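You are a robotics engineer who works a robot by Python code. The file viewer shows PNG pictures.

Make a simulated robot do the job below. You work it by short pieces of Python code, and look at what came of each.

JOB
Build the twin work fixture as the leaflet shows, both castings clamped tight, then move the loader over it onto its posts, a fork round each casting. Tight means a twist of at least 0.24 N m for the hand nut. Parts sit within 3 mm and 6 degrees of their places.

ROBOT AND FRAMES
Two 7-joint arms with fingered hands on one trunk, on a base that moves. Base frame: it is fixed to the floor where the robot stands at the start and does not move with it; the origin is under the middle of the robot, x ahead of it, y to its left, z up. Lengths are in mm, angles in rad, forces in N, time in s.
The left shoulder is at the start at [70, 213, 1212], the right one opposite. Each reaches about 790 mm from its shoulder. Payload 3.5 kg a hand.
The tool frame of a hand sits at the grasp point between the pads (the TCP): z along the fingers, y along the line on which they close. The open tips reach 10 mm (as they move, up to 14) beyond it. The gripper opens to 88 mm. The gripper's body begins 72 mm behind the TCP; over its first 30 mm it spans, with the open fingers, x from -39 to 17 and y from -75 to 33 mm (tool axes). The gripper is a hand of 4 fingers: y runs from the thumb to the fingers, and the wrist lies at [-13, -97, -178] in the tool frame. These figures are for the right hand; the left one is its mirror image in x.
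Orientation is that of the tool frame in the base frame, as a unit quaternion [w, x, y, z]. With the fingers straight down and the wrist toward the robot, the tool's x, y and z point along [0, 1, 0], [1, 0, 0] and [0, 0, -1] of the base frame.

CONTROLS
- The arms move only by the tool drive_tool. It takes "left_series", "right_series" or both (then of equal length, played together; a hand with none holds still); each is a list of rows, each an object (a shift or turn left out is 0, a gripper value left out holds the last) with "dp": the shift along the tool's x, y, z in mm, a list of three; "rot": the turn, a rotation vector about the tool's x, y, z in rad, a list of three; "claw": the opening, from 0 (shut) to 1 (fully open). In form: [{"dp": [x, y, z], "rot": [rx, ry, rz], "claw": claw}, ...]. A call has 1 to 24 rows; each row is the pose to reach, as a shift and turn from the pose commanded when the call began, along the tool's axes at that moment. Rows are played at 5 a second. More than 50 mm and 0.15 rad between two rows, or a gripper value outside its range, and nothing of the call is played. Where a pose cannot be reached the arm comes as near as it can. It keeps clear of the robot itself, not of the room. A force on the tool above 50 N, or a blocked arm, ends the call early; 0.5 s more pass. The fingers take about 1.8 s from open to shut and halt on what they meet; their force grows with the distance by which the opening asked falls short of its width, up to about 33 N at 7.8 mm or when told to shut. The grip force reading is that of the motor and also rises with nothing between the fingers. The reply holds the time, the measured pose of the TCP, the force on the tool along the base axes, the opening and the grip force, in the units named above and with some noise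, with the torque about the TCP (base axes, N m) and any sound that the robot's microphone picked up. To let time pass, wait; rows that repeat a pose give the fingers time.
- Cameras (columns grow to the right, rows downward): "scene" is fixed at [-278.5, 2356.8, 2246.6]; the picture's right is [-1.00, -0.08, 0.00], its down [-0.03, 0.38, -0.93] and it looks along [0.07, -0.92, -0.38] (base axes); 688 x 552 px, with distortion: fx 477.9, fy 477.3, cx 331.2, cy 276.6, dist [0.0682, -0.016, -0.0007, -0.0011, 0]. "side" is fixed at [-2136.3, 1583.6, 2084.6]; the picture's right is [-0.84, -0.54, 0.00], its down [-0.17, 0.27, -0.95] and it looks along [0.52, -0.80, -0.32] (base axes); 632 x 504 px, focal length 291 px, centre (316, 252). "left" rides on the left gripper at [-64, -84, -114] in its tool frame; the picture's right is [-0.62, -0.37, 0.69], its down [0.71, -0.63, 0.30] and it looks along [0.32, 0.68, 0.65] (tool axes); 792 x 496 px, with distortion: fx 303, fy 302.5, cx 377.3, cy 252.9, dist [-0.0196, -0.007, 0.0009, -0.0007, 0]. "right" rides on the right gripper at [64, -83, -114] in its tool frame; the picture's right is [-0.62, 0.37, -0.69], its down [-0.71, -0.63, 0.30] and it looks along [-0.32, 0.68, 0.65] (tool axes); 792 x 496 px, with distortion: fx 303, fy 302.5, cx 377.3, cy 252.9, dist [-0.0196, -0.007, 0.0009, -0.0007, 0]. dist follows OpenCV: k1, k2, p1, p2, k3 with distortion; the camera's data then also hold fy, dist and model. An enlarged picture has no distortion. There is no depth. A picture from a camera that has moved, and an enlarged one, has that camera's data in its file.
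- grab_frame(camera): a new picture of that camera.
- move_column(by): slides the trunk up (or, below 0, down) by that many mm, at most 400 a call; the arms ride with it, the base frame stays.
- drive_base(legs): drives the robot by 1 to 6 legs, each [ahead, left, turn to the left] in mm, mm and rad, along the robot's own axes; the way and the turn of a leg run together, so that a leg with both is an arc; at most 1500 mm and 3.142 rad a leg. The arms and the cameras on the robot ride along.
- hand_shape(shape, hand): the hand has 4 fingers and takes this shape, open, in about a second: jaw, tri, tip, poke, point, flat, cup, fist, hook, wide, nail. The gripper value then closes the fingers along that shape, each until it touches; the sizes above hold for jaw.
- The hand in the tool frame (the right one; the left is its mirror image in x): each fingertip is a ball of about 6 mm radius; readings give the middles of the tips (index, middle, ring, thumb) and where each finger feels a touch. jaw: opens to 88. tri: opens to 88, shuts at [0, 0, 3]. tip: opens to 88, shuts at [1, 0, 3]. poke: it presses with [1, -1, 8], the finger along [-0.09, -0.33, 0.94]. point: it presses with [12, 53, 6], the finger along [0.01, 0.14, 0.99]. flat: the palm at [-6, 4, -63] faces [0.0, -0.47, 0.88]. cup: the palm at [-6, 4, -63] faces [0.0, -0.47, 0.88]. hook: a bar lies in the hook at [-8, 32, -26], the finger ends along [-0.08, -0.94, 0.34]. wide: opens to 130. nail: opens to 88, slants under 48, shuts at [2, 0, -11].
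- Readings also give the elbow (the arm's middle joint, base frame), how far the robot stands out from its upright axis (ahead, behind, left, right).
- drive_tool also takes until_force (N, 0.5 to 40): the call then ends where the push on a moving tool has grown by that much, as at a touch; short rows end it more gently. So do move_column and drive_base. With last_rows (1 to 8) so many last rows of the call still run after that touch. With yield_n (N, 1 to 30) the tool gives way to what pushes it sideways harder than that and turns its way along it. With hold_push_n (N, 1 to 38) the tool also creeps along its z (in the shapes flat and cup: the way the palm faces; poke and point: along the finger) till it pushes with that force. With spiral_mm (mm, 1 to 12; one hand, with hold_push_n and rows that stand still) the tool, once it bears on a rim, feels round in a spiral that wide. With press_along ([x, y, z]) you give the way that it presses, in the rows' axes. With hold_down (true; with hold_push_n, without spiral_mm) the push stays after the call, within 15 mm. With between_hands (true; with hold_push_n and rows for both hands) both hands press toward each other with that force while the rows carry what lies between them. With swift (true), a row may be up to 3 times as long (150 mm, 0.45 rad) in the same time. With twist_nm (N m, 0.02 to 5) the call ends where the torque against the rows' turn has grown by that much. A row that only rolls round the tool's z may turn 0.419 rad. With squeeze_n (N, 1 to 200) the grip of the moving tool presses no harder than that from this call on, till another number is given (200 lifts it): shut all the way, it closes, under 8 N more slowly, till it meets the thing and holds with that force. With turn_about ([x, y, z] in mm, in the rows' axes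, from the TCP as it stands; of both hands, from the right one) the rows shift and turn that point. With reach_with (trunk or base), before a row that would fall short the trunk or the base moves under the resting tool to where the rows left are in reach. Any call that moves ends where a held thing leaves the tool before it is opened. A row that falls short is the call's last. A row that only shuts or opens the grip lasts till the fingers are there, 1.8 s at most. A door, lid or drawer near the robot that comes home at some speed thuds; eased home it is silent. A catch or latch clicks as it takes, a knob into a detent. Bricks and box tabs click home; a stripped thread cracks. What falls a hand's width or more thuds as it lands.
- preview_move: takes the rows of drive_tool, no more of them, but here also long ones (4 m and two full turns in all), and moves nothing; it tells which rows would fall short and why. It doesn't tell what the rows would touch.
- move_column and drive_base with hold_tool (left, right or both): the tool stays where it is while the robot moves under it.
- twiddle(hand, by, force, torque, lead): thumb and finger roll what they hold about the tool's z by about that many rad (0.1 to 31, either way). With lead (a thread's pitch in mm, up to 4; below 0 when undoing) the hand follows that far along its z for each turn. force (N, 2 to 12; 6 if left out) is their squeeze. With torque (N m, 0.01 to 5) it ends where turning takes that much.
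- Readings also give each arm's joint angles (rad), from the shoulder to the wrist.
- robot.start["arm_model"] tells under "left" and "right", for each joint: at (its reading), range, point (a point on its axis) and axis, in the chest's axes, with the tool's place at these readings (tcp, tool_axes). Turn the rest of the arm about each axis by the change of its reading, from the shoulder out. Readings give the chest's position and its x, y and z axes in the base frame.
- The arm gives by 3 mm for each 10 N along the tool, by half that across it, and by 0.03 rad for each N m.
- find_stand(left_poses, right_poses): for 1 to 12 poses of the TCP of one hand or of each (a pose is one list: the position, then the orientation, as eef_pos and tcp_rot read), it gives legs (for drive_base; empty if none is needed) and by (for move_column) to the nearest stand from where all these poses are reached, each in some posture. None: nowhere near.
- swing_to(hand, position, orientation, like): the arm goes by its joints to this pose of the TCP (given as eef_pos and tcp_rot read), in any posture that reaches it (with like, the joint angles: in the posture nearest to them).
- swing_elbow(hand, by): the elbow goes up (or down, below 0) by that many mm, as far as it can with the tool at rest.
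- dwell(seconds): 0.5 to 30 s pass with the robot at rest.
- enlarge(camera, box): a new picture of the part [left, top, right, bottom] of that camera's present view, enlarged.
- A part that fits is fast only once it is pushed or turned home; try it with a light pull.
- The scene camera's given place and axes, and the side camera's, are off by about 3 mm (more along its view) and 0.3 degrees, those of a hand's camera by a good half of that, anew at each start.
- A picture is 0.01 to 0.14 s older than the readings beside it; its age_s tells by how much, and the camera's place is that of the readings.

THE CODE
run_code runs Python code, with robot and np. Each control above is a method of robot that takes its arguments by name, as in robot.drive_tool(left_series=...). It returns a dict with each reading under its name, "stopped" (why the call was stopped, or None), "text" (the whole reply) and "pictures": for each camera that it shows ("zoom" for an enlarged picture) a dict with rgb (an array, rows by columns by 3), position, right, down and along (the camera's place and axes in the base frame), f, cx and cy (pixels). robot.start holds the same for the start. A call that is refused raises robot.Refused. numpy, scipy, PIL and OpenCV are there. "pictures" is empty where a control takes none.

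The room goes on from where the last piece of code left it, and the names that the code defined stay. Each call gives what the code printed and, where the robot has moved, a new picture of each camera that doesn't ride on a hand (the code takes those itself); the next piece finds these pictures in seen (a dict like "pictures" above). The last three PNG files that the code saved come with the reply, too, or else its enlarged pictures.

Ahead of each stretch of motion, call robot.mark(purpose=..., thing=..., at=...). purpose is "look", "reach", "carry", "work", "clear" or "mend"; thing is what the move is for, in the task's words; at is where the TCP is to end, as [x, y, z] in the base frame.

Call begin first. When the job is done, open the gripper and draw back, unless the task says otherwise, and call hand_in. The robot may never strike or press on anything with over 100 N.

Request:
begin()

```text
The code runs in /workdir/runs/start0.
clock: 0.0
left_eef_pos: [379.3, 415.0, 1230.6]
left_tcp_rot: [0.0, 0.707, 0.707, -0.002]
left_wrist_force: [1.0, -0.1, -0.2]
left_moment: [-0.01, -0.02, 0.01]
left_grip_width: 87.5
left_finger_force: 0.0
left_shape: jaw
left_fingertips: [[-4.8, 49.0, 2.0], [8.5, 50.1, 3.1], [23.1, 50.3, 0.3], [-0.1, -49.3, 0.7]]
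left_joint angles: [2.873, -0.113, -1.239, 1.974, -1.077, -0.503, -0.307]
left_elbow: [158.4, 207.5, 1493.9]
right_eef_pos: [465.5, 51.8, 1248.8]
right_tcp_rot: [0.001, 0.707, 0.707, 0.0]
right_wrist_force: [-0.5, 0.6, 0.6]
right_moment: [0.04, 0.02, -0.01]
right_grip_width: 87.2
right_finger_force: 0.0
right_shape: jaw
right_fingertips: [[5.0, 48.6, 2.5], [-8.7, 49.6, 2.3], [-22.4, 49.7, -0.1], [-0.4, -49.7, 0.3]]
right_joint angles: [2.674, -0.065, 1.18, 1.497, 1.182, -0.483, -0.002]
right_elbow: [212.2, -167.5, 1469.9]
trunk travel left (down, up): [-775.0, 65.0]
robot x, y, heading: [1.1, 0.7, 0.002]
stands out: [530.0, 265.0, 473.0, 270.0]
chest position: [3.0, 0.8, 1211.5]
chest axes: [[1.0, 0.0, -0.0022], [0.0, 1.0, -0.0013], [0.0022, 0.0013, 1.0]]
at 0 s; pictures: scene, side
```

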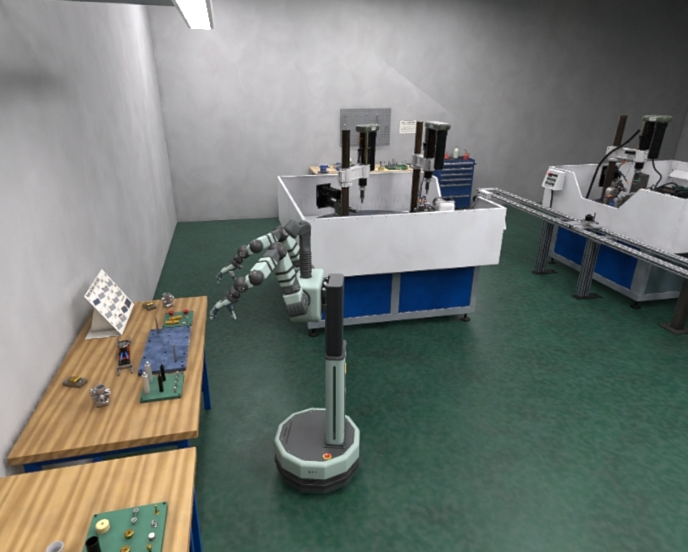

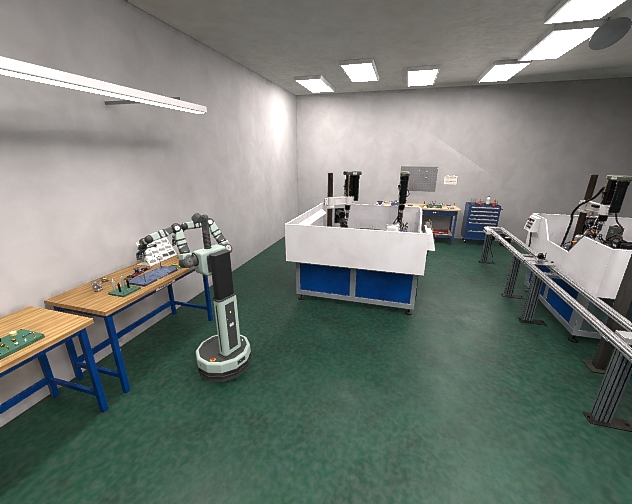

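```python
from PIL import Image
import cv2, json
print(robot.start.keys())
print(json.dumps(robot.start['arm_model'],default=str)[:3000])
def save(p,name):
    Image.fromarray(np.asarray(p['rgb']).astype(np.uint8)).save(name)
r=robot.enlarge(camera='scene',box=[50,255,210,415]); p=r['pictures']['zoom']; save(p,'a.png'); print({k:v for k,v in p.items() if k!='rgb'}, p['rgb'].shape)
r=robot.grab_frame(camera='left'); pl=r['pictures']['left']; save(pl,'l.png'); print({k:v for k,v in pl.items() if k!='rgb'})
r=robot.grab_frame(camera='right'); pr=r['pictures']['right']; save(pr,'r.png'); print({k:v for k,v in pr.items() if k!='rgb'})
```

```text
dict_keys(['stopped', 'text', 'clock', 'left_eef_pos', 'left_tcp_rot', 'left_wrist_force', 'left_moment', 'left_grip_width', 'left_finger_force', 'left_shape', 'left_fingertips', 'left_joint angles', 'left_elbow', 'right_eef_pos', 'right_tcp_rot', 'right_wrist_force', 'right_moment', 'right_grip_width', 'right_finger_force', 'right_shape', 'right_fingertips', 'right_joint angles', 'right_elbow', 'trunk travel left (down, up)', 'robot x, y, heading', 'stands out', 'chest position', 'chest axes', 'pictures', 'arm_model'])
{"left": {"at": [2.87368, -0.11345, -1.23953, 1.97449, -1.07739, -0.50231, -0.30718], "range": [[-1.15192, 2.96706], [-0.40143, 2.56563], [-2.56563, 2.56563], [0.03491, 2.51327], [-1.46608, 1.46608], [-2.00713, 2.00713], [-3.00197, 3.00197]], "point": [[67.3, 143.9, 0.5], [67.3, 211.4, 0.6], [90.4, 201.2, 85.4], [154.2, 204.8, 284.0], [212.0, 413.8, 230.1], [276.7, 424.4, 199.7], [310.0, 424.4, 155.9]], "axis": [[0.0, -1.0, -0.0013], [-0.9649, -0.0003, 0.2626], [-0.261, 0.1144, -0.9585], [-0.9028, 0.3228, 0.2843], [0.3743, 0.2639, 0.889], [0.2408, -0.9534, 0.1816], [-0.6047, -0.001, 0.7965]], "slides": [false, false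, false, false, false, false, false], "tcp": [374.2, 412.0, 22.2], "tool_axes": [[0.0, 1.0, 0.0013], [1.0, 0.0, 0.0036], [0.0036, 0.0013, -1.0]]}, "right": {"at": [2.6735, -0.06545, 1.18054, 1.49819, 1.18194, -0.48311, -0.00192], "range": [[-1.15192, 2.96706], [-0.40143, 2.56563], [-2.56563, 2.56563], [0.03491, 2.51327], [-1.46608, 1.46608], [-2.00713, 2.00713], [-3.00197, 3.00197]], "point": [[67.3, -146.9, 0.1], [67.3, -214.4, 0.0], [107.0, -208.7, 79.0], [208.6, -168.8, 256.7], [297.2, 36.2, 247.8], [362.7, 36.2, 217.1], [395.9, 36.3, 173.3]], "axis": [[0.0, -1.0, -0.0013], [0.8934, 0.0006, -0.4492], [0.4483, 0.0642, 0.8916], [-0.8374, 0.3791, 0.3937], [-0.4244, 0.003, -0.9055], [-0.0012, -1.0, -0.0027], [0.6047, 0.0014, -0.7964]], "slides": [false, false, false, false, false, false, false], "tcp": [460.2, 49.1, 39.6], "tool_axes": [[-0.0003, 1.0, 0.0015], [1.0, 0.0003, 0.0037], [0.0037, 0.0016, -1.0]]}}
{'position': array([-278.5, 2356.8, 2246.6]), 'right': array([-0.9967, -0.0809,  0.    ]), 'down': array([-0.0306,  0.3774, -0.9255]), 'along': array([ 0.0749, -0.9225, -0.3786]), 'f': 1649.2, 'cx': 1025.1, 'cy': 74.1, 'age_s': 0.119} (548, 688, 3)
{'position': array([ 297.1,  351.4, 1345.1]), 'right': array([-0.37  , -0.6197, -0.6922]), 'down': array([-0.6295,  0.7151, -0.3038]), 'along': array([ 0.6833,  0.3234, -0.6547]), 'f': 303.0, 'cx': 377.3, 'cy': 252.9, 'fy': 302.5, 'dist': array([-0.0196, -0.007 ,  0.0009, -0.0007,  0.    ]), 'model': 'radial', 'age_s': 0.105}
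{'position': array([ 382.2,  116.9, 1362.7]), 'right': array([ 0.3673, -0.6191,  0.6941]), 'down': array([-0.6299, -0.7147, -0.3041]), 'along': array([ 0.6844, -0.3254, -0.6525]), 'f': 303.0, 'cx': 377.3, 'cy': 252.9, 'fy': 302.5, 'dist': array([-0.0196, -0.007 ,  0.0009, -0.0007,  0.    ]), 'model': 'radial', 'age_s': 0.132}
at 0 s; pictures: a.png, l.png, r.png
```

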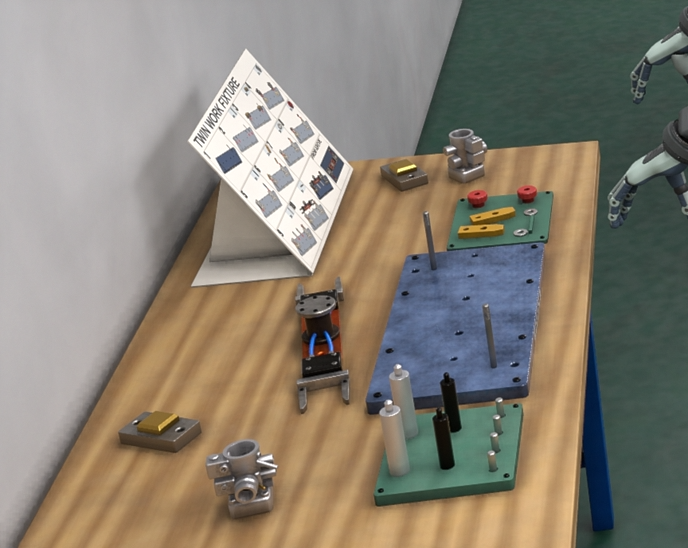

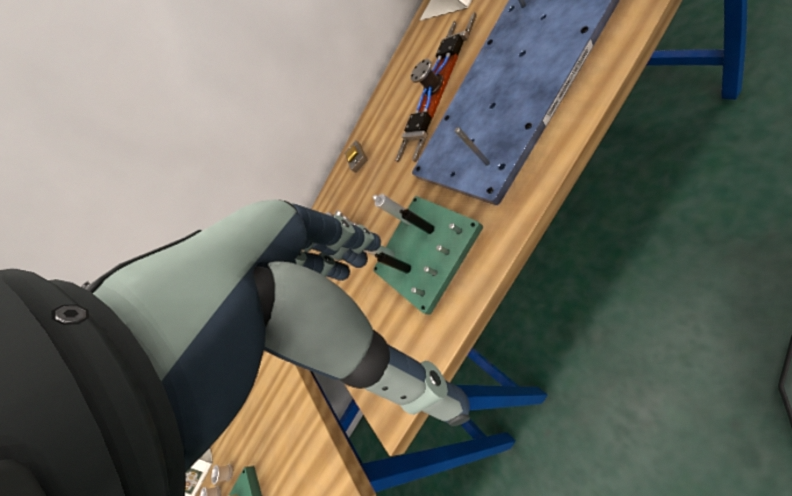

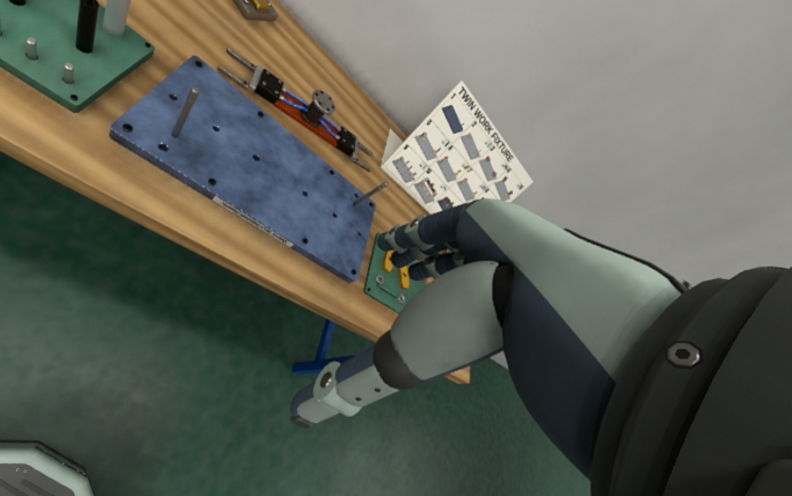

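```python
def zoom(cam,box,name=None):
    r=robot.enlarge(camera=cam,box=list(map(int,box))); p=r['pictures']['zoom']
    if name: save(p,name)
    return p
z1=zoom('scene',[78,264,144,340],'a.png')
z2=zoom('right',[375,75,540,220],'b.png')
z3=zoom('side',[132,228,185,272],'c.png')
print(z1['rgb'].shape,z2['rgb'].shape)
```

```text
(548, 688, 3) (498, 792, 3)
at 0 s; pictures: a.png, b.png, c.png
```

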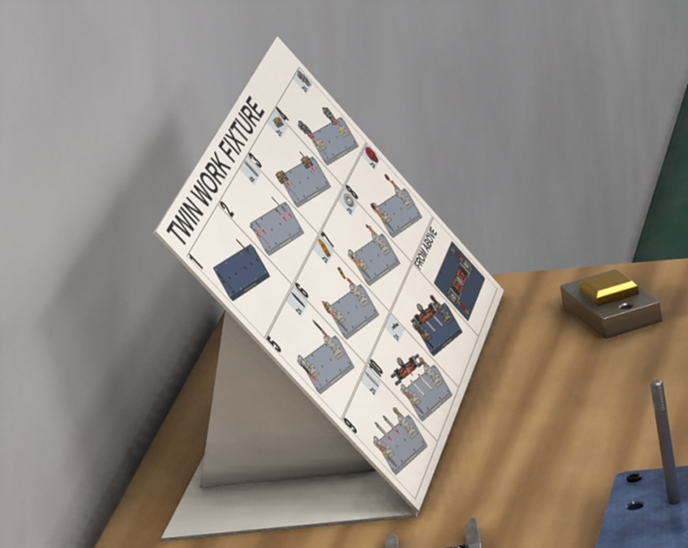

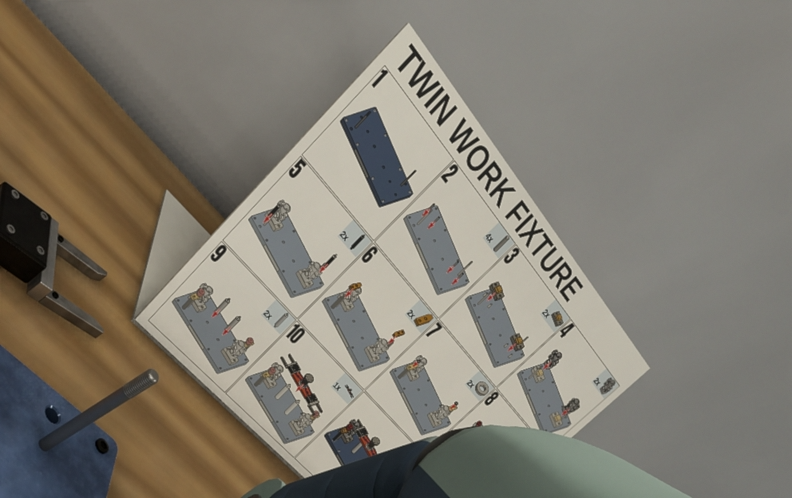

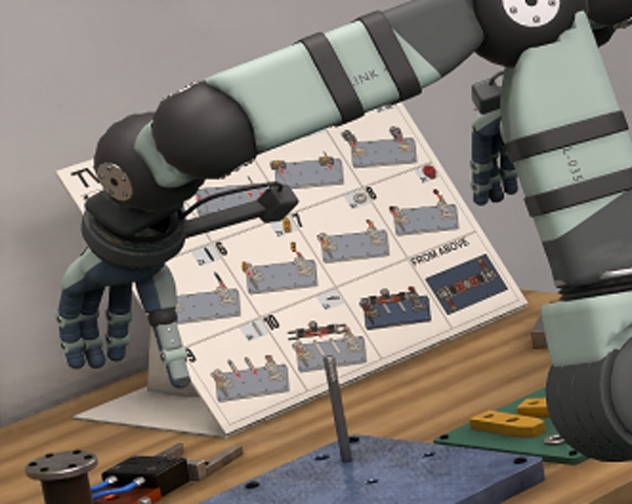

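```python
def ray(p,u,v):
    f=p['f']; fy=p.get('fy',f)
    if 'dist' in p and p['dist'] is not None and np.any(p['dist']):
        K=np.array([[f,0,p['cx']],[0,fy,p['cy']],[0,0,1.]])
        x,y=cv2.undistortPoints(np.array([[[u,v]]],float),K,np.array(p['dist'],float))[0,0]
    else:
        x=(u-p['cx'])/f; y=(v-p['cy'])/fy
    d=np.array(p['along'])+x*np.array(p['right'])+y*np.array(p['down'])
    return np.array(p['position'],float), d/np.linalg.norm(d)
def proj(p,X):
    X=np.atleast_2d(np.array(X,float))-p['position']
    M=np.array([p['right'],p['down'],p['along']]).T
    c=X@np.linalg.inv(M).T
    x=c[:,0]/c[:,2]; y=c[:,1]/c[:,2]
    f=p['f']; fy=p.get('fy',f)
    if 'dist' in p and p['dist'] is not None:
        k1,k2,p1,p2,k3=p['dist']; r2=x*x+y*y
        rad=1+k1*r2+k2*r2**2+k3*r2**3
        x,y=x*rad+2*p1*x*y+p2*(r2+2*x*x), y*rad+p1*(r2+2*y*y)+2*p2*x*y
    return np.stack([x*f+p['cx'],y*fy+p['cy']],1)
def onz(p,u,v,z):
    o,d=ray(p,u,v); return o+d*(z-o[2])/d[2]
def tri(obs):
    A=np.zeros((3,3));b=np.zeros(3)
    rs=[ray(p,u,v) for p,u,v in obs]
    for o,d in rs:
        P=np.eye(3)-np.outer(d,d); A+=P; b+=P@o
    X=np.linalg.solve(A,b)
    return X,[round(float(np.linalg.norm(np.cross(X-o,d))),2) for o,d in rs]
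np.set_printoptions(precision=2,suppress=True,linewidth=160)
for a,b in [((155,232),(408,24)),((277,37),(649,368)),((417,514),(134,318))]:
    print(tri([(z1,*a),(z2,*b)]))
print(z1['f'],z2['f'])
z4=zoom('right',[375,75,505,160])
print(z4['f'])
src=np.float32([[408,24],[649,368],[134,318]])
```

```text
(array([1265.38,   50.31, 1142.28]), [4.08, 4.08])
(array([1380.98, -347.24, 1143.96]), [4.28, 4.28])
(array([1125.28,    7.83,  880.11]), [5.09, 5.09])
3480.4 1015.1
1722.0
at 0 s; pictures: 008_zoom.png
```

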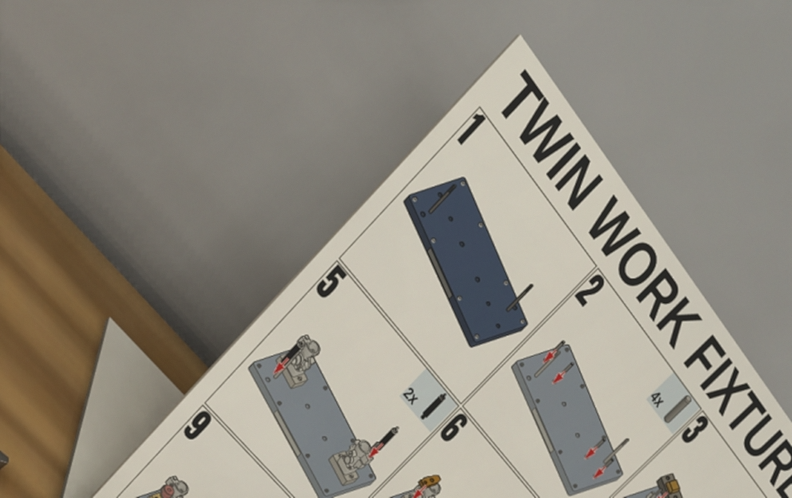

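```python
def rectify(p,O,ex,ey,w,h,s):
    us,vs=np.meshgrid(np.arange(int(w*s))/s,np.arange(int(h*s))/s)
    X=O+us[...,None]*ex+vs[...,None]*ey
    uv=proj(p,X.reshape(-1,3)).reshape(us.shape+(2,)).astype(np.float32)
    return cv2.remap(np.asarray(p['rgb']).astype(np.uint8),uv[...,0],uv[...,1],cv2.INTER_CUBIC)
A=np.array([1265.38,50.31,1142.28]);B=np.array([1380.98,-347.24,1143.96]);C=np.array([1125.28,7.83,880.11])
ex=(B-A)/np.linalg.norm(B-A); ey=(C-A)/np.linalg.norm(C-A); print(np.linalg.norm(B-A),np.linalg.norm(C-A))
def zoom_at(cam,pfull,X,half,name=None):
    u,v=proj(pfull,X)[0]; H,W=pfull['rgb'].shape[:2]
    hw=half; hh=half*H/W
    return zoom(cam,[max(0,u-hw),max(0,v-hh),min(W,u+hw),min(H,v+hh)],name)
rows=[]
for j in range(3):
    row=[]
    for i in range(4):
        O=A+ex*(4+i*101)+ey*(30+j*87)
        pz=zoom_at('right',pr,O+ex*50+ey*45,55)
        row.append(rectify(pz,O,ex,ey,106,92,6))
    rows.append(row)
Image.fromarray(np.vstack([np.hstack(rows[0][:2]),np.hstack(rows[0][2:])])).save('a.png')
Image.fromarray(np.vstack([np.hstack(rows[1][:2]),np.hstack(rows[1][2:])])).save('b.png')
Image.fromarray(np.vstack([np.hstack(rows[2][:2]),np.hstack(rows[2][2:])])).save('c.png')
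```

```text
414.0195465192435 300.2759885505333
at 0 s; pictures: a.png, b.png, c.png
```

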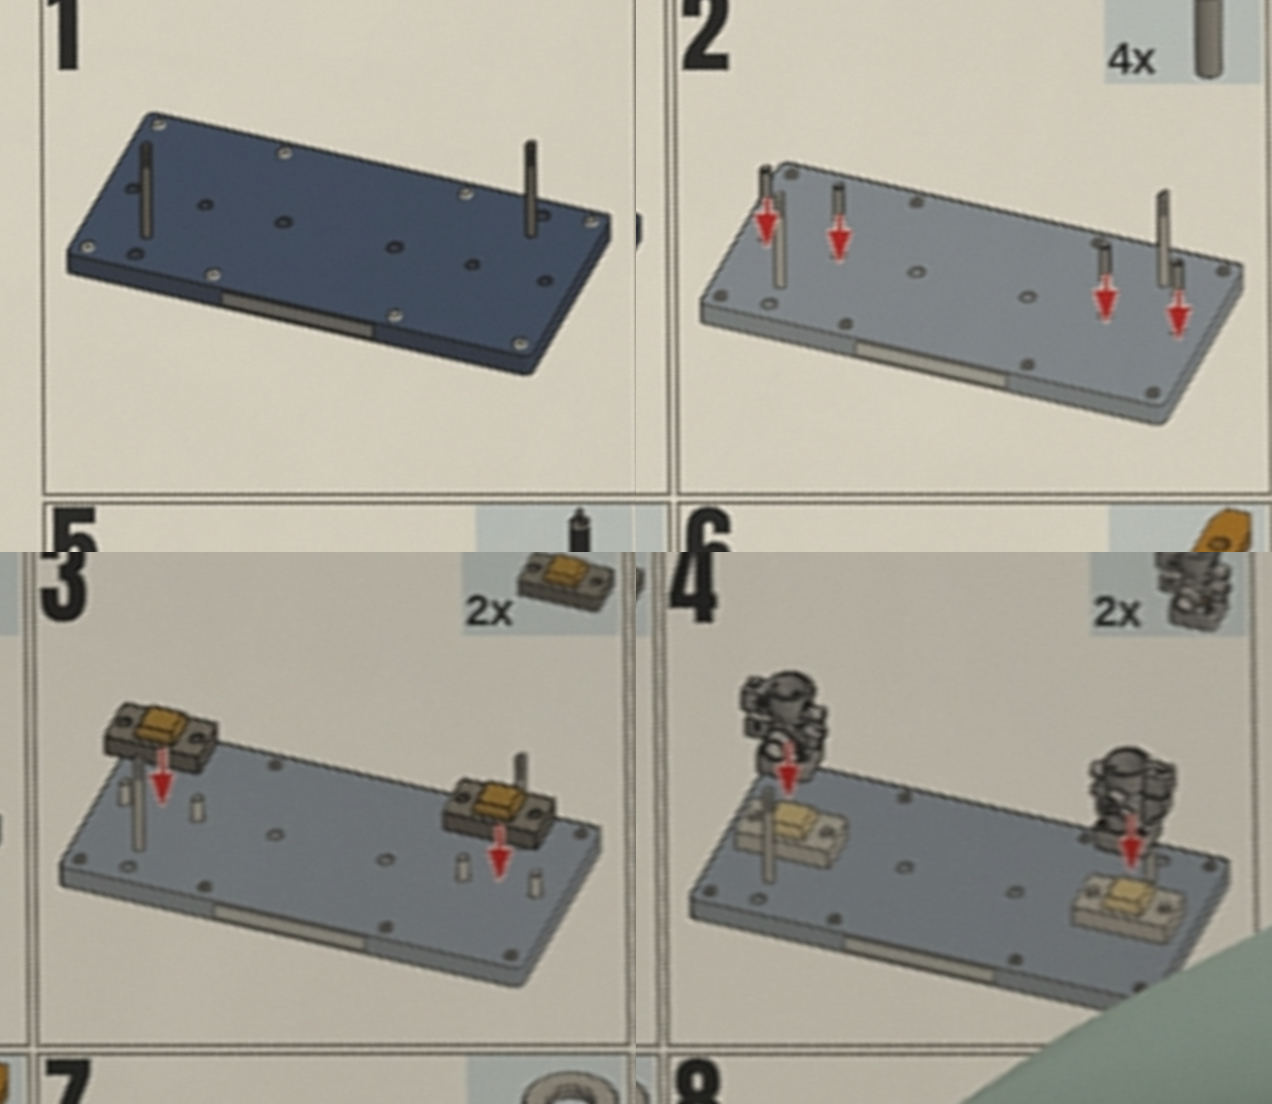

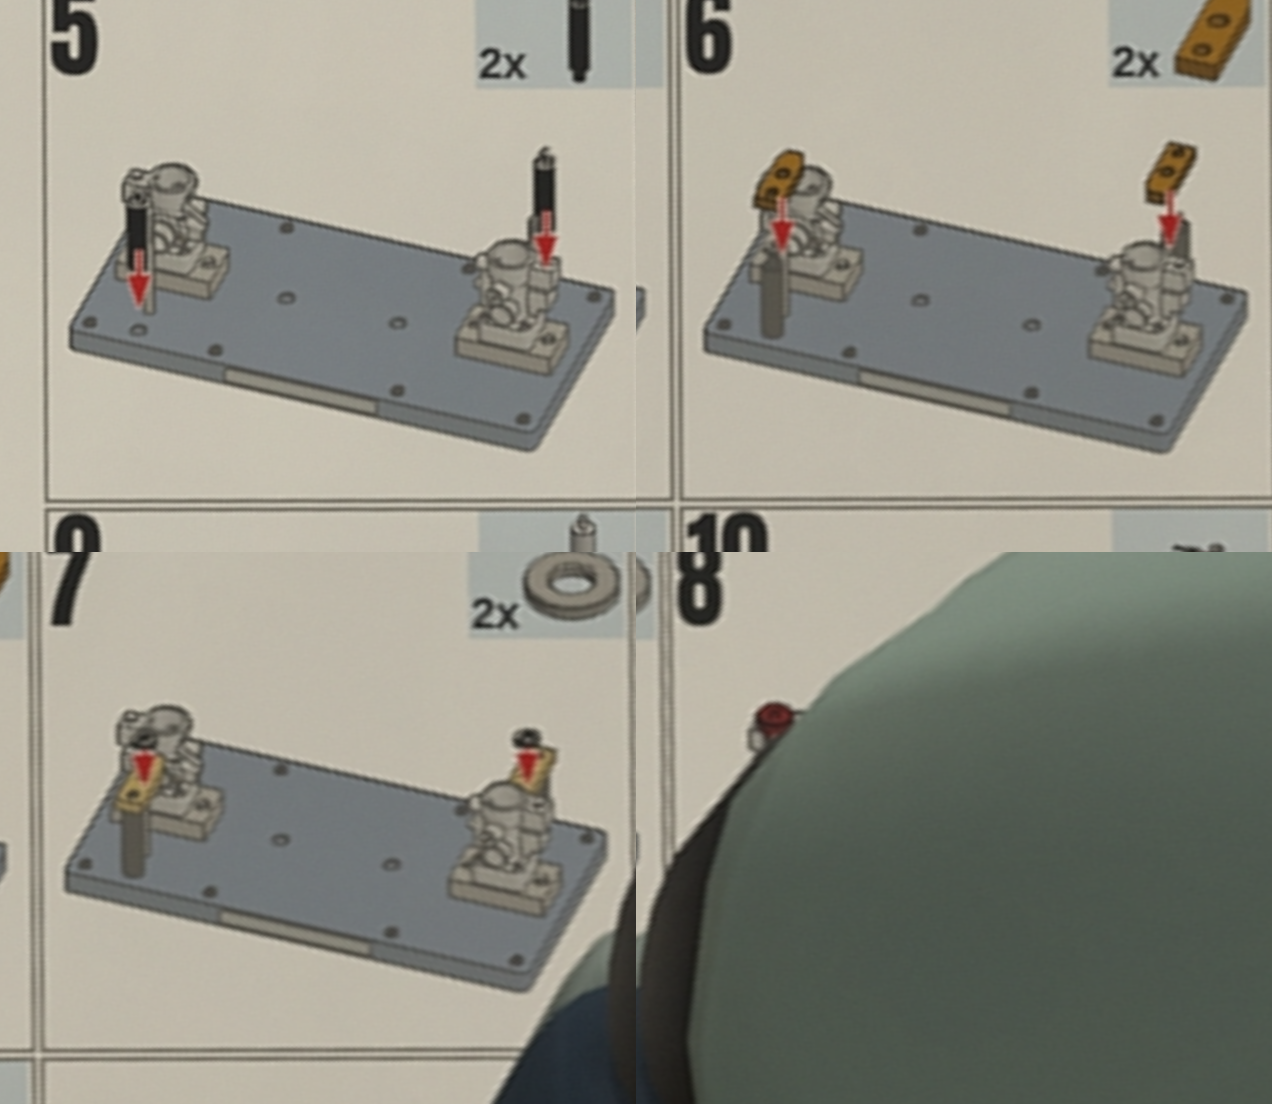

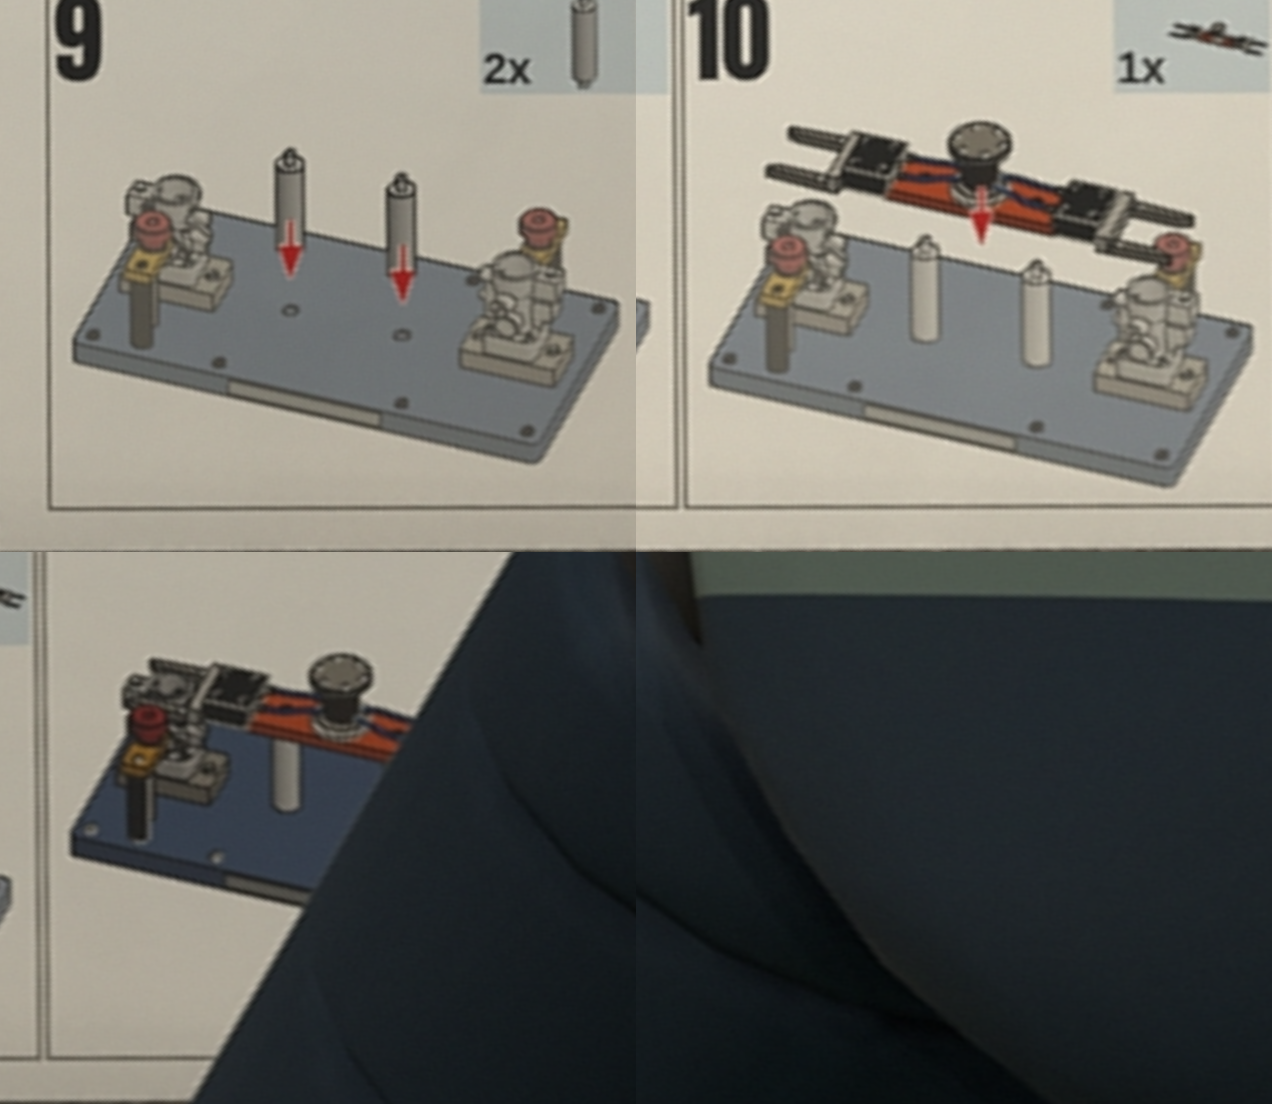

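```python
ps=robot.grab_frame(camera='scene')['pictures']['scene']; pd=robot.grab_frame(camera='side')['pictures']['side']
outs=[]
for (i,j) in [(3,1),(2,2),(3,2),(3,0)]:
    O=A+ex*(4+i*101)+ey*(26+j*87)
    pz=zoom_at('scene',ps,O+ex*50+ey*45,20)
    outs.append(rectify(pz,O,ex,ey,106,96,6))
Image.fromarray(np.vstack([np.hstack(outs[:2]),np.hstack(outs[2:])])).save('a.png')
outs=[]
for (i,j) in [(3,1),(2,2),(3,2),(3,0)]:
    O=A+ex*(4+i*101)+ey*(26+j*87)
    pz=zoom_at('side',pd,O+ex*50+ey*45,20)
    outs.append(rectify(pz,O,ex,ey,106,96,6))
Image.fromarray(np.vstack([np.hstack(outs[:2]),np.hstack(outs[2:])])).save('b.png')
```

```text
at 0 s; pictures: a.png, b.png
```

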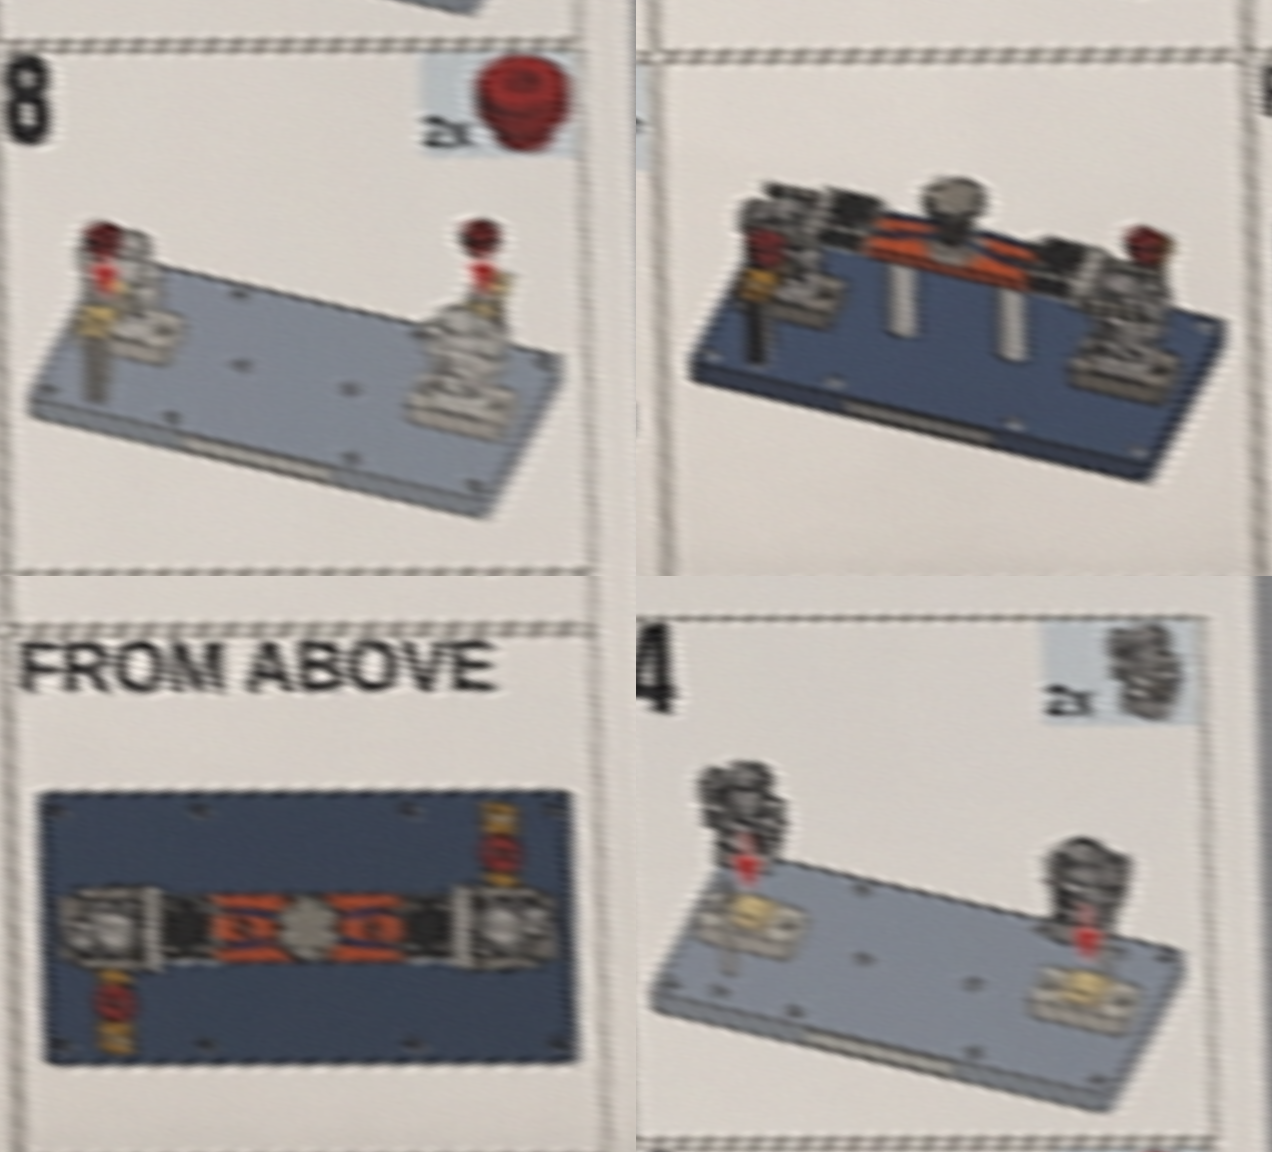

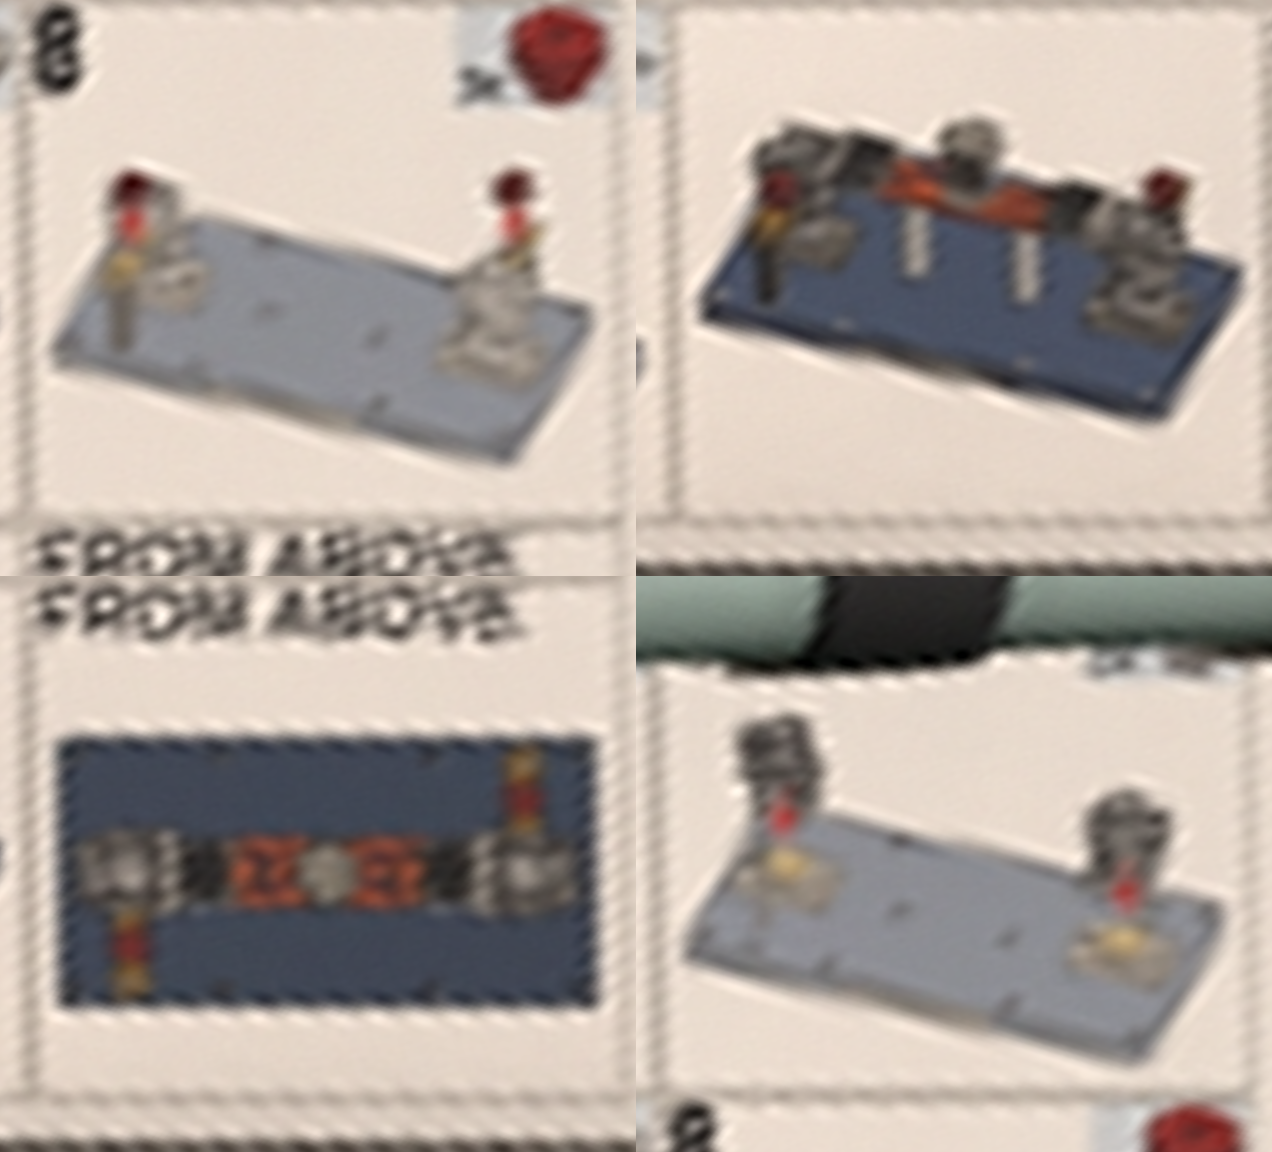

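```python
s1=zoom('scene',[130,355,200,410],'a.png')
s2=zoom('scene',[135,285,205,340],'b.png')
s3=zoom('scene',[58,335,145,412],'c.png')
print(s1['f'],s2['f'],s3['f'])
```

```text
4780.4 4780.4 3432.6
at 0 s; pictures: a.png, b.png, c.png
```

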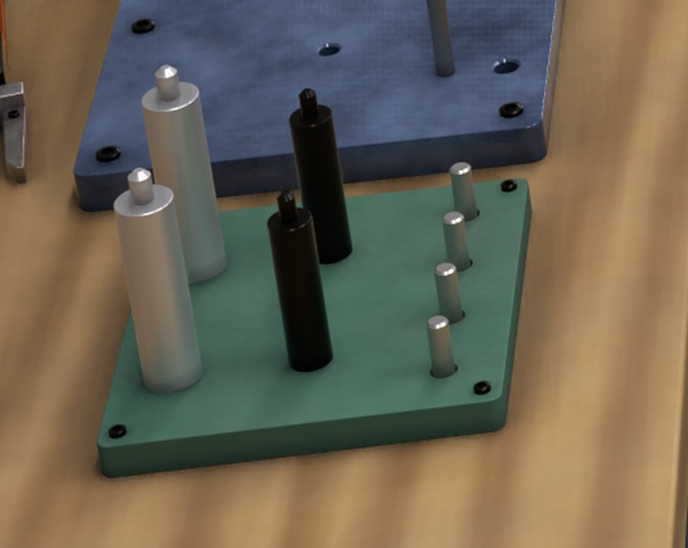

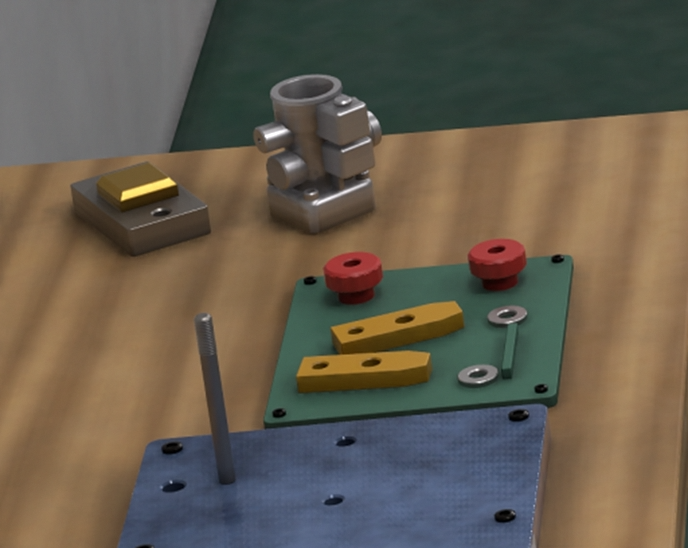

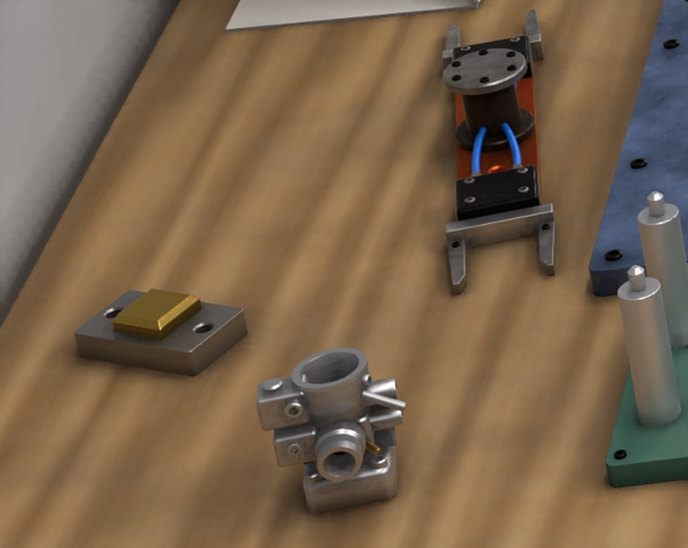

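```python
r1=zoom('right',[95,45,275,195],'a.png')
r2=zoom('right',[240,150,420,300],'b.png')
r3=zoom('right',[0,0,180,115],'c.png')
```

```text
at 0 s; pictures: a.png, b.png, c.png
```

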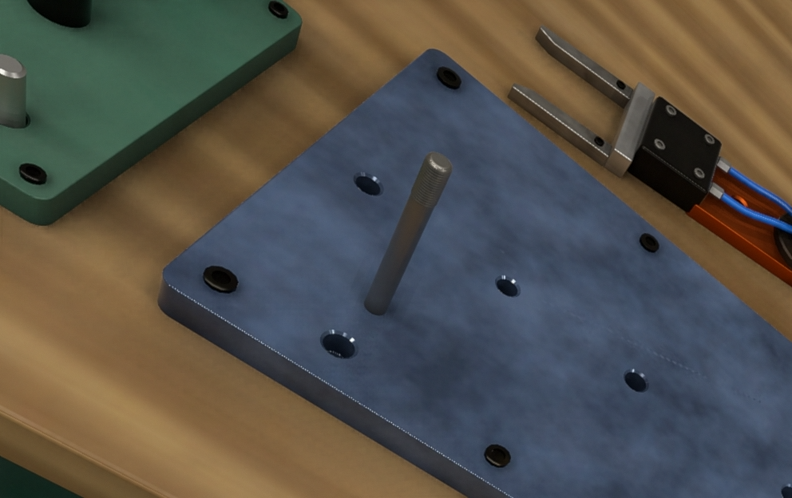

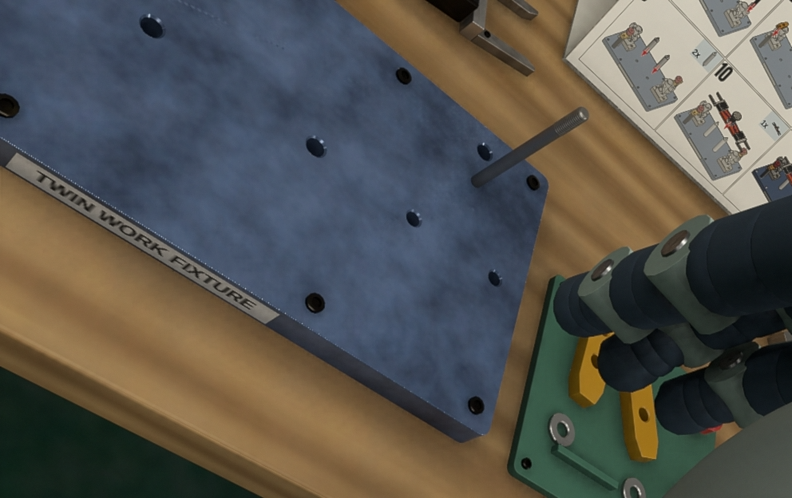

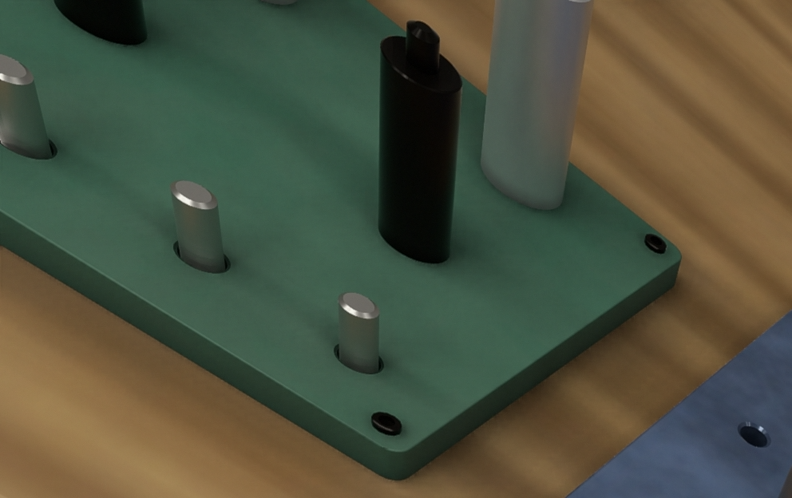

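```python
l1=zoom('left',[345,185,505,320],'a.png')
l2=zoom('left',[400,80,590,210],'b.png')
l3=zoom('left',[385,0,625,130],'c.png')
```

```text
at 0 s; pictures: a.png, b.png, c.png
```

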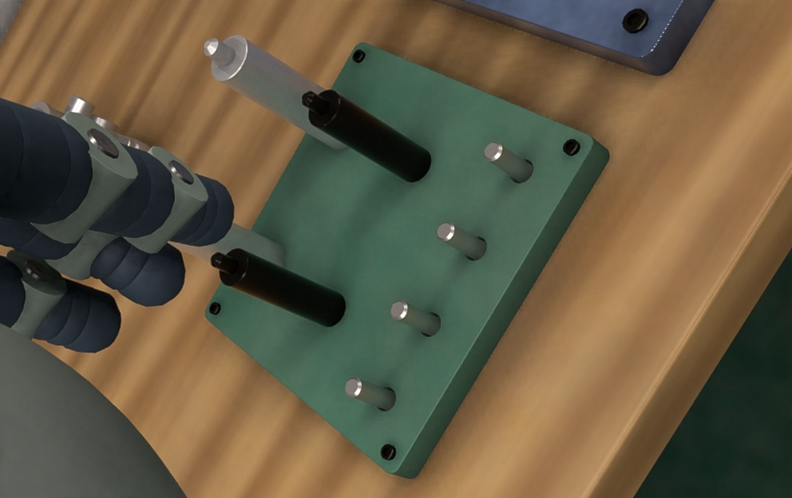

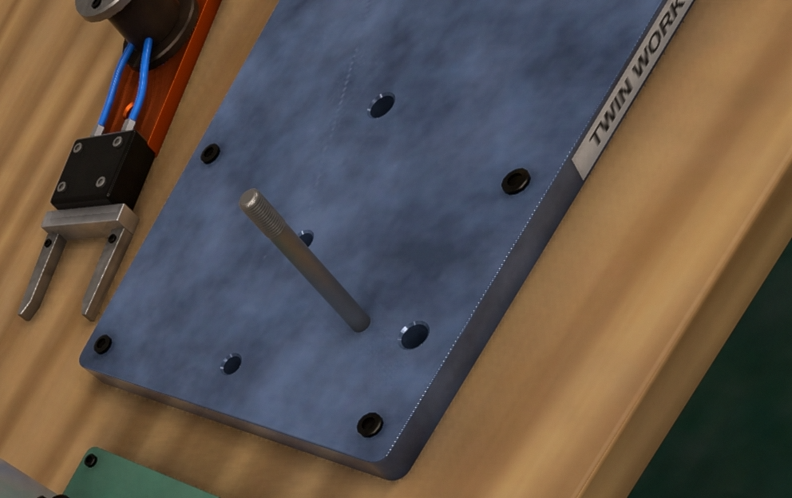

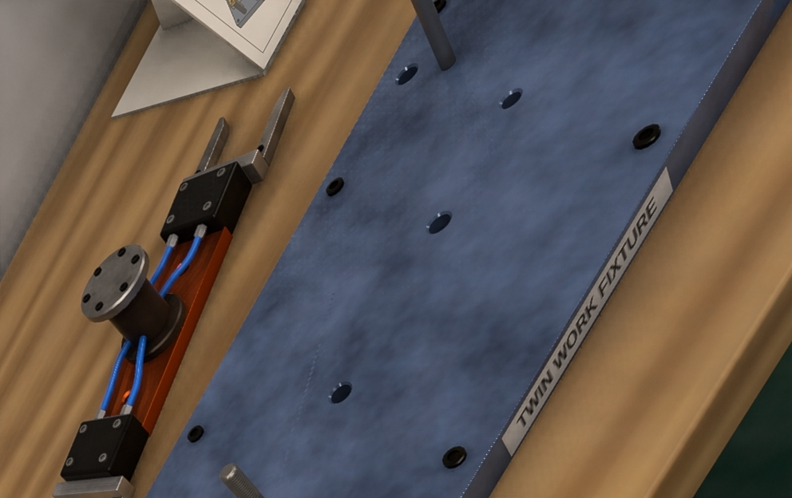

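```python
F={
'hLo':[(r1,368,183),(l2,231,363),(s1,329,49)],
'hLi':[(r1,508,285)],
'heelL':[(r1,338,344),(l2,414,335),(s1,506,66)],
'postL':[(r1,636,380),(l2,381,105),(l3,340,392),(r2,151,26)],
'postR':[(r2,316,146),(l3,439,222)],
'hRi':[(r2,414,218),(l3,511,98),(s2,333,500)],
'hRo':[(r2,495,277),(s2,346,441)],
'heelR':[(r2,485,151),(l3,406,74),(s2,174,486)],
'studLtop':[(r1,438,161),(l2,249,198)],
'studRtop':[(r2,583,114),(s2,204,317)],
'boltNL':[(r1,220,278),(l2,370,424),(s1,511,109)],
'boltFL':[(r1,448,77),(l2,102,343),(s1,108,153)],
'd1':[(r3,358,304),(l1,493,151),(s1,461,167)],
'd2':[(r3,194,192),(l1,445,232),(s1,453,216)],
'd3':[(r3,10,67),(l1,399,310),(s1,446,268)],
'd4':[(l1,353,387),(s1,438,321)],
'trayb1':[(r3,386,422),(l1,571,147),(s1,508,185)],
'trayb2':[(r3,655,243),(l1,359,56)],
'heel1top':[(r3,422,30),(l1,308,99),(s1,307,93)],
'post1top':[(l1,209,46),(s1,166,69)],
'heel2top':[(l1,217,260),(s1,286,196)],
}
for k,o in F.items():
    if len(o)>1:
        print(k,*tri(o), '| hands only',*(tri([x for x in o if x[0]['position'][2]<1500]) if len([x for x in o if x[0]['position'][2]<1500])>1 else []))
```

```text
hLo [728.75 335.15 926.83] [4.11, 8.17, 8.81] | hands only [741.07 340.1  906.74] [0.75, 0.75]
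heelL [667.8  281.15 897.49] [2.56, 2.88, 3.81] | hands only [664.41 280.1  905.36] [0.71, 0.71]
postL [784.56 198.77 905.11] [1.23, 1.03, 0.79, 0.58] | hands only [784.56 198.77 905.11] [1.23, 1.03, 0.79, 0.58]
postR [817.39  93.52 903.74] [1.25, 1.25] | hands only [817.39  93.52 903.74] [1.25, 1.25]
hRi [842.89  18.34 897.25] [3.59, 2.28, 4.96] | hands only [840.26  19.5  902.91] [1.43, 1.43]
hRo [862.61 -49.34 897.31] [4.57, 4.57] | hands only
heelR [940.09  11.44 898.86] [3.86, 2.13, 5.41] | hands only [938.41  11.94 903.44] [1.43, 1.43]
studLtop [ 692.37  288.51 1011.18] [0.98, 0.98] | hands only [ 692.37  288.51 1011.18] [0.98, 0.98]
studRtop [ 910.02    3.57 1004.25] [4.18, 4.18] | hands only
boltNL [648.99 323.66 899.39] [2.64, 2.95, 3.81] | hands only [645.63 321.98 907.56] [0.72, 0.72]
boltFL [836.76 379.88 900.49] [2.5, 3.26, 4.22] | hands only [830.35 377.15 909.05] [0.46, 0.46]
d1 [639.37 409.95 921.46] [2.52, 2.79, 3.72] | hands only [636.36 407.19 928.91] [0.62, 0.62]
d2 [626.87 452.53 921.77] [2.53, 2.44, 3.5] | hands only [624.39 449.53 928.53] [0.77, 0.77]
d3 [614.51 494.57 921.44] [2.81, 2.5, 3.88] | hands only [612.31 491.02 928.36] [0.88, 0.88]
d4 [602.05 535.62 919.55] [2.8, 2.8] | hands only
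trayb1 [627.59 385.65 895.26] [2.41, 2.81, 3.45] | hands only [624.48 383.14 903.29] [0.55, 0.55]
trayb2 [777.81 428.77 903.46] [0.78, 0.78] | hands only [777.81 428.77 903.46] [0.78, 0.78]
heel1top [692.74 448.12 986.07] [2.75, 2.6, 3.68] | hands only [689.03 444.87 992.45] [0.96, 0.96]
post1top [ 752.56  464.28 1005.87] [2.87, 2.87] | hands only
heel2top [667.48 533.02 983.9 ] [2.65, 2.65] | hands only
at 0 s; pictures: none, as the robot has not moved
```

```python
import time
from scipy.spatial.transform import Rotation as Rot
from scipy.optimize import least_squares
F['hLo']=[(r1,368,183),(l2,231,363)]; F['hLi']=[(r1,508,285),(s1,329,49)]
def adj(p,w,t=(0,0,0)):
    q=dict(p); R=Rot.from_rotvec(w).as_matrix()
    for k in('right','down','along'): q[k]=R@np.array(p[k])
    q['position']=np.array(p['position'])+np.array(t); return q
def isS(p): return p['position'][2]>2000
prs=[]
for k,o in F.items():
    h=[x for x in o if not isS(x[0])]; s=[x for x in o if isS(x[0])]
    if len(h)>1 and s: prs.append((tri(h)[0],s[0]))
def res(x): return np.concatenate([(proj(adj(p,x[:3],x[3:]),X)[0]-[u,v])/p['f']*2700 for X,(p,u,v) in prs]+[x[3:]/3,x[:3]/0.005])
sol=least_squares(res,np.zeros(6),x_scale=[1e-3]*3+[1]*3); print(sol.x*[1000,1000,1000,1,1,1],res(sol.x))
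SC=sol.x
def sadj(p): return adj(p,SC[:3],SC[3:])
big=sadj(zoom('scene',[0,270,240,462]))
th=np.radians(17.3); fwd=np.array([np.cos(th),np.sin(th),0]); lft=np.array([-np.sin(th),np.cos(th),0])
PC=np.array([801,146,905.])
print('bench edge',[ (onz(sadj(ps),u,v,885)-PC)@np.array([fwd,lft]).T for u,v in [(207,296),(198,430),(8,457)]])
print('plate bottom',tri([(r1,168,312),(l2,398,478)]))
O=PC+fwd*600+lft*800; O[2]=885
im=rectify(big,O,-lft,-fwd,1600,850,0.9)
for k in range(-800,801,100):
    cv2.putText(im,str(k),(int((800-k)*.9),12),0,.4,(255,0,0),1)
for k in range(-200,601,100):
    cv2.putText(im,str(k),(2,int((600-k)*.9)),0,.4,(255,0,0),1)
Image.fromarray(im).save('a.png')
```

```text
[-3.26  1.83  2.34 -0.24 -6.29  1.56] [-0.04  0.34 -1.06  1.93 -1.68  1.68 -0.03 -0.27  3.32 -2.67 -0.14 -0.34 -0.64  0.44 -1.41 -0.27  0.02 -0.29  1.45 -0.43 -0.08 -2.1   0.52 -0.65  0.37  0.47]
bench edge [array([-197.98, -689.53]), array([-187.71,  703.63]), array([510.22, 690.19])]
plate bottom (array([634.77, 330.81, 876.33]), [0.26, 0.26])
at 0 s; pictures: a.png
```

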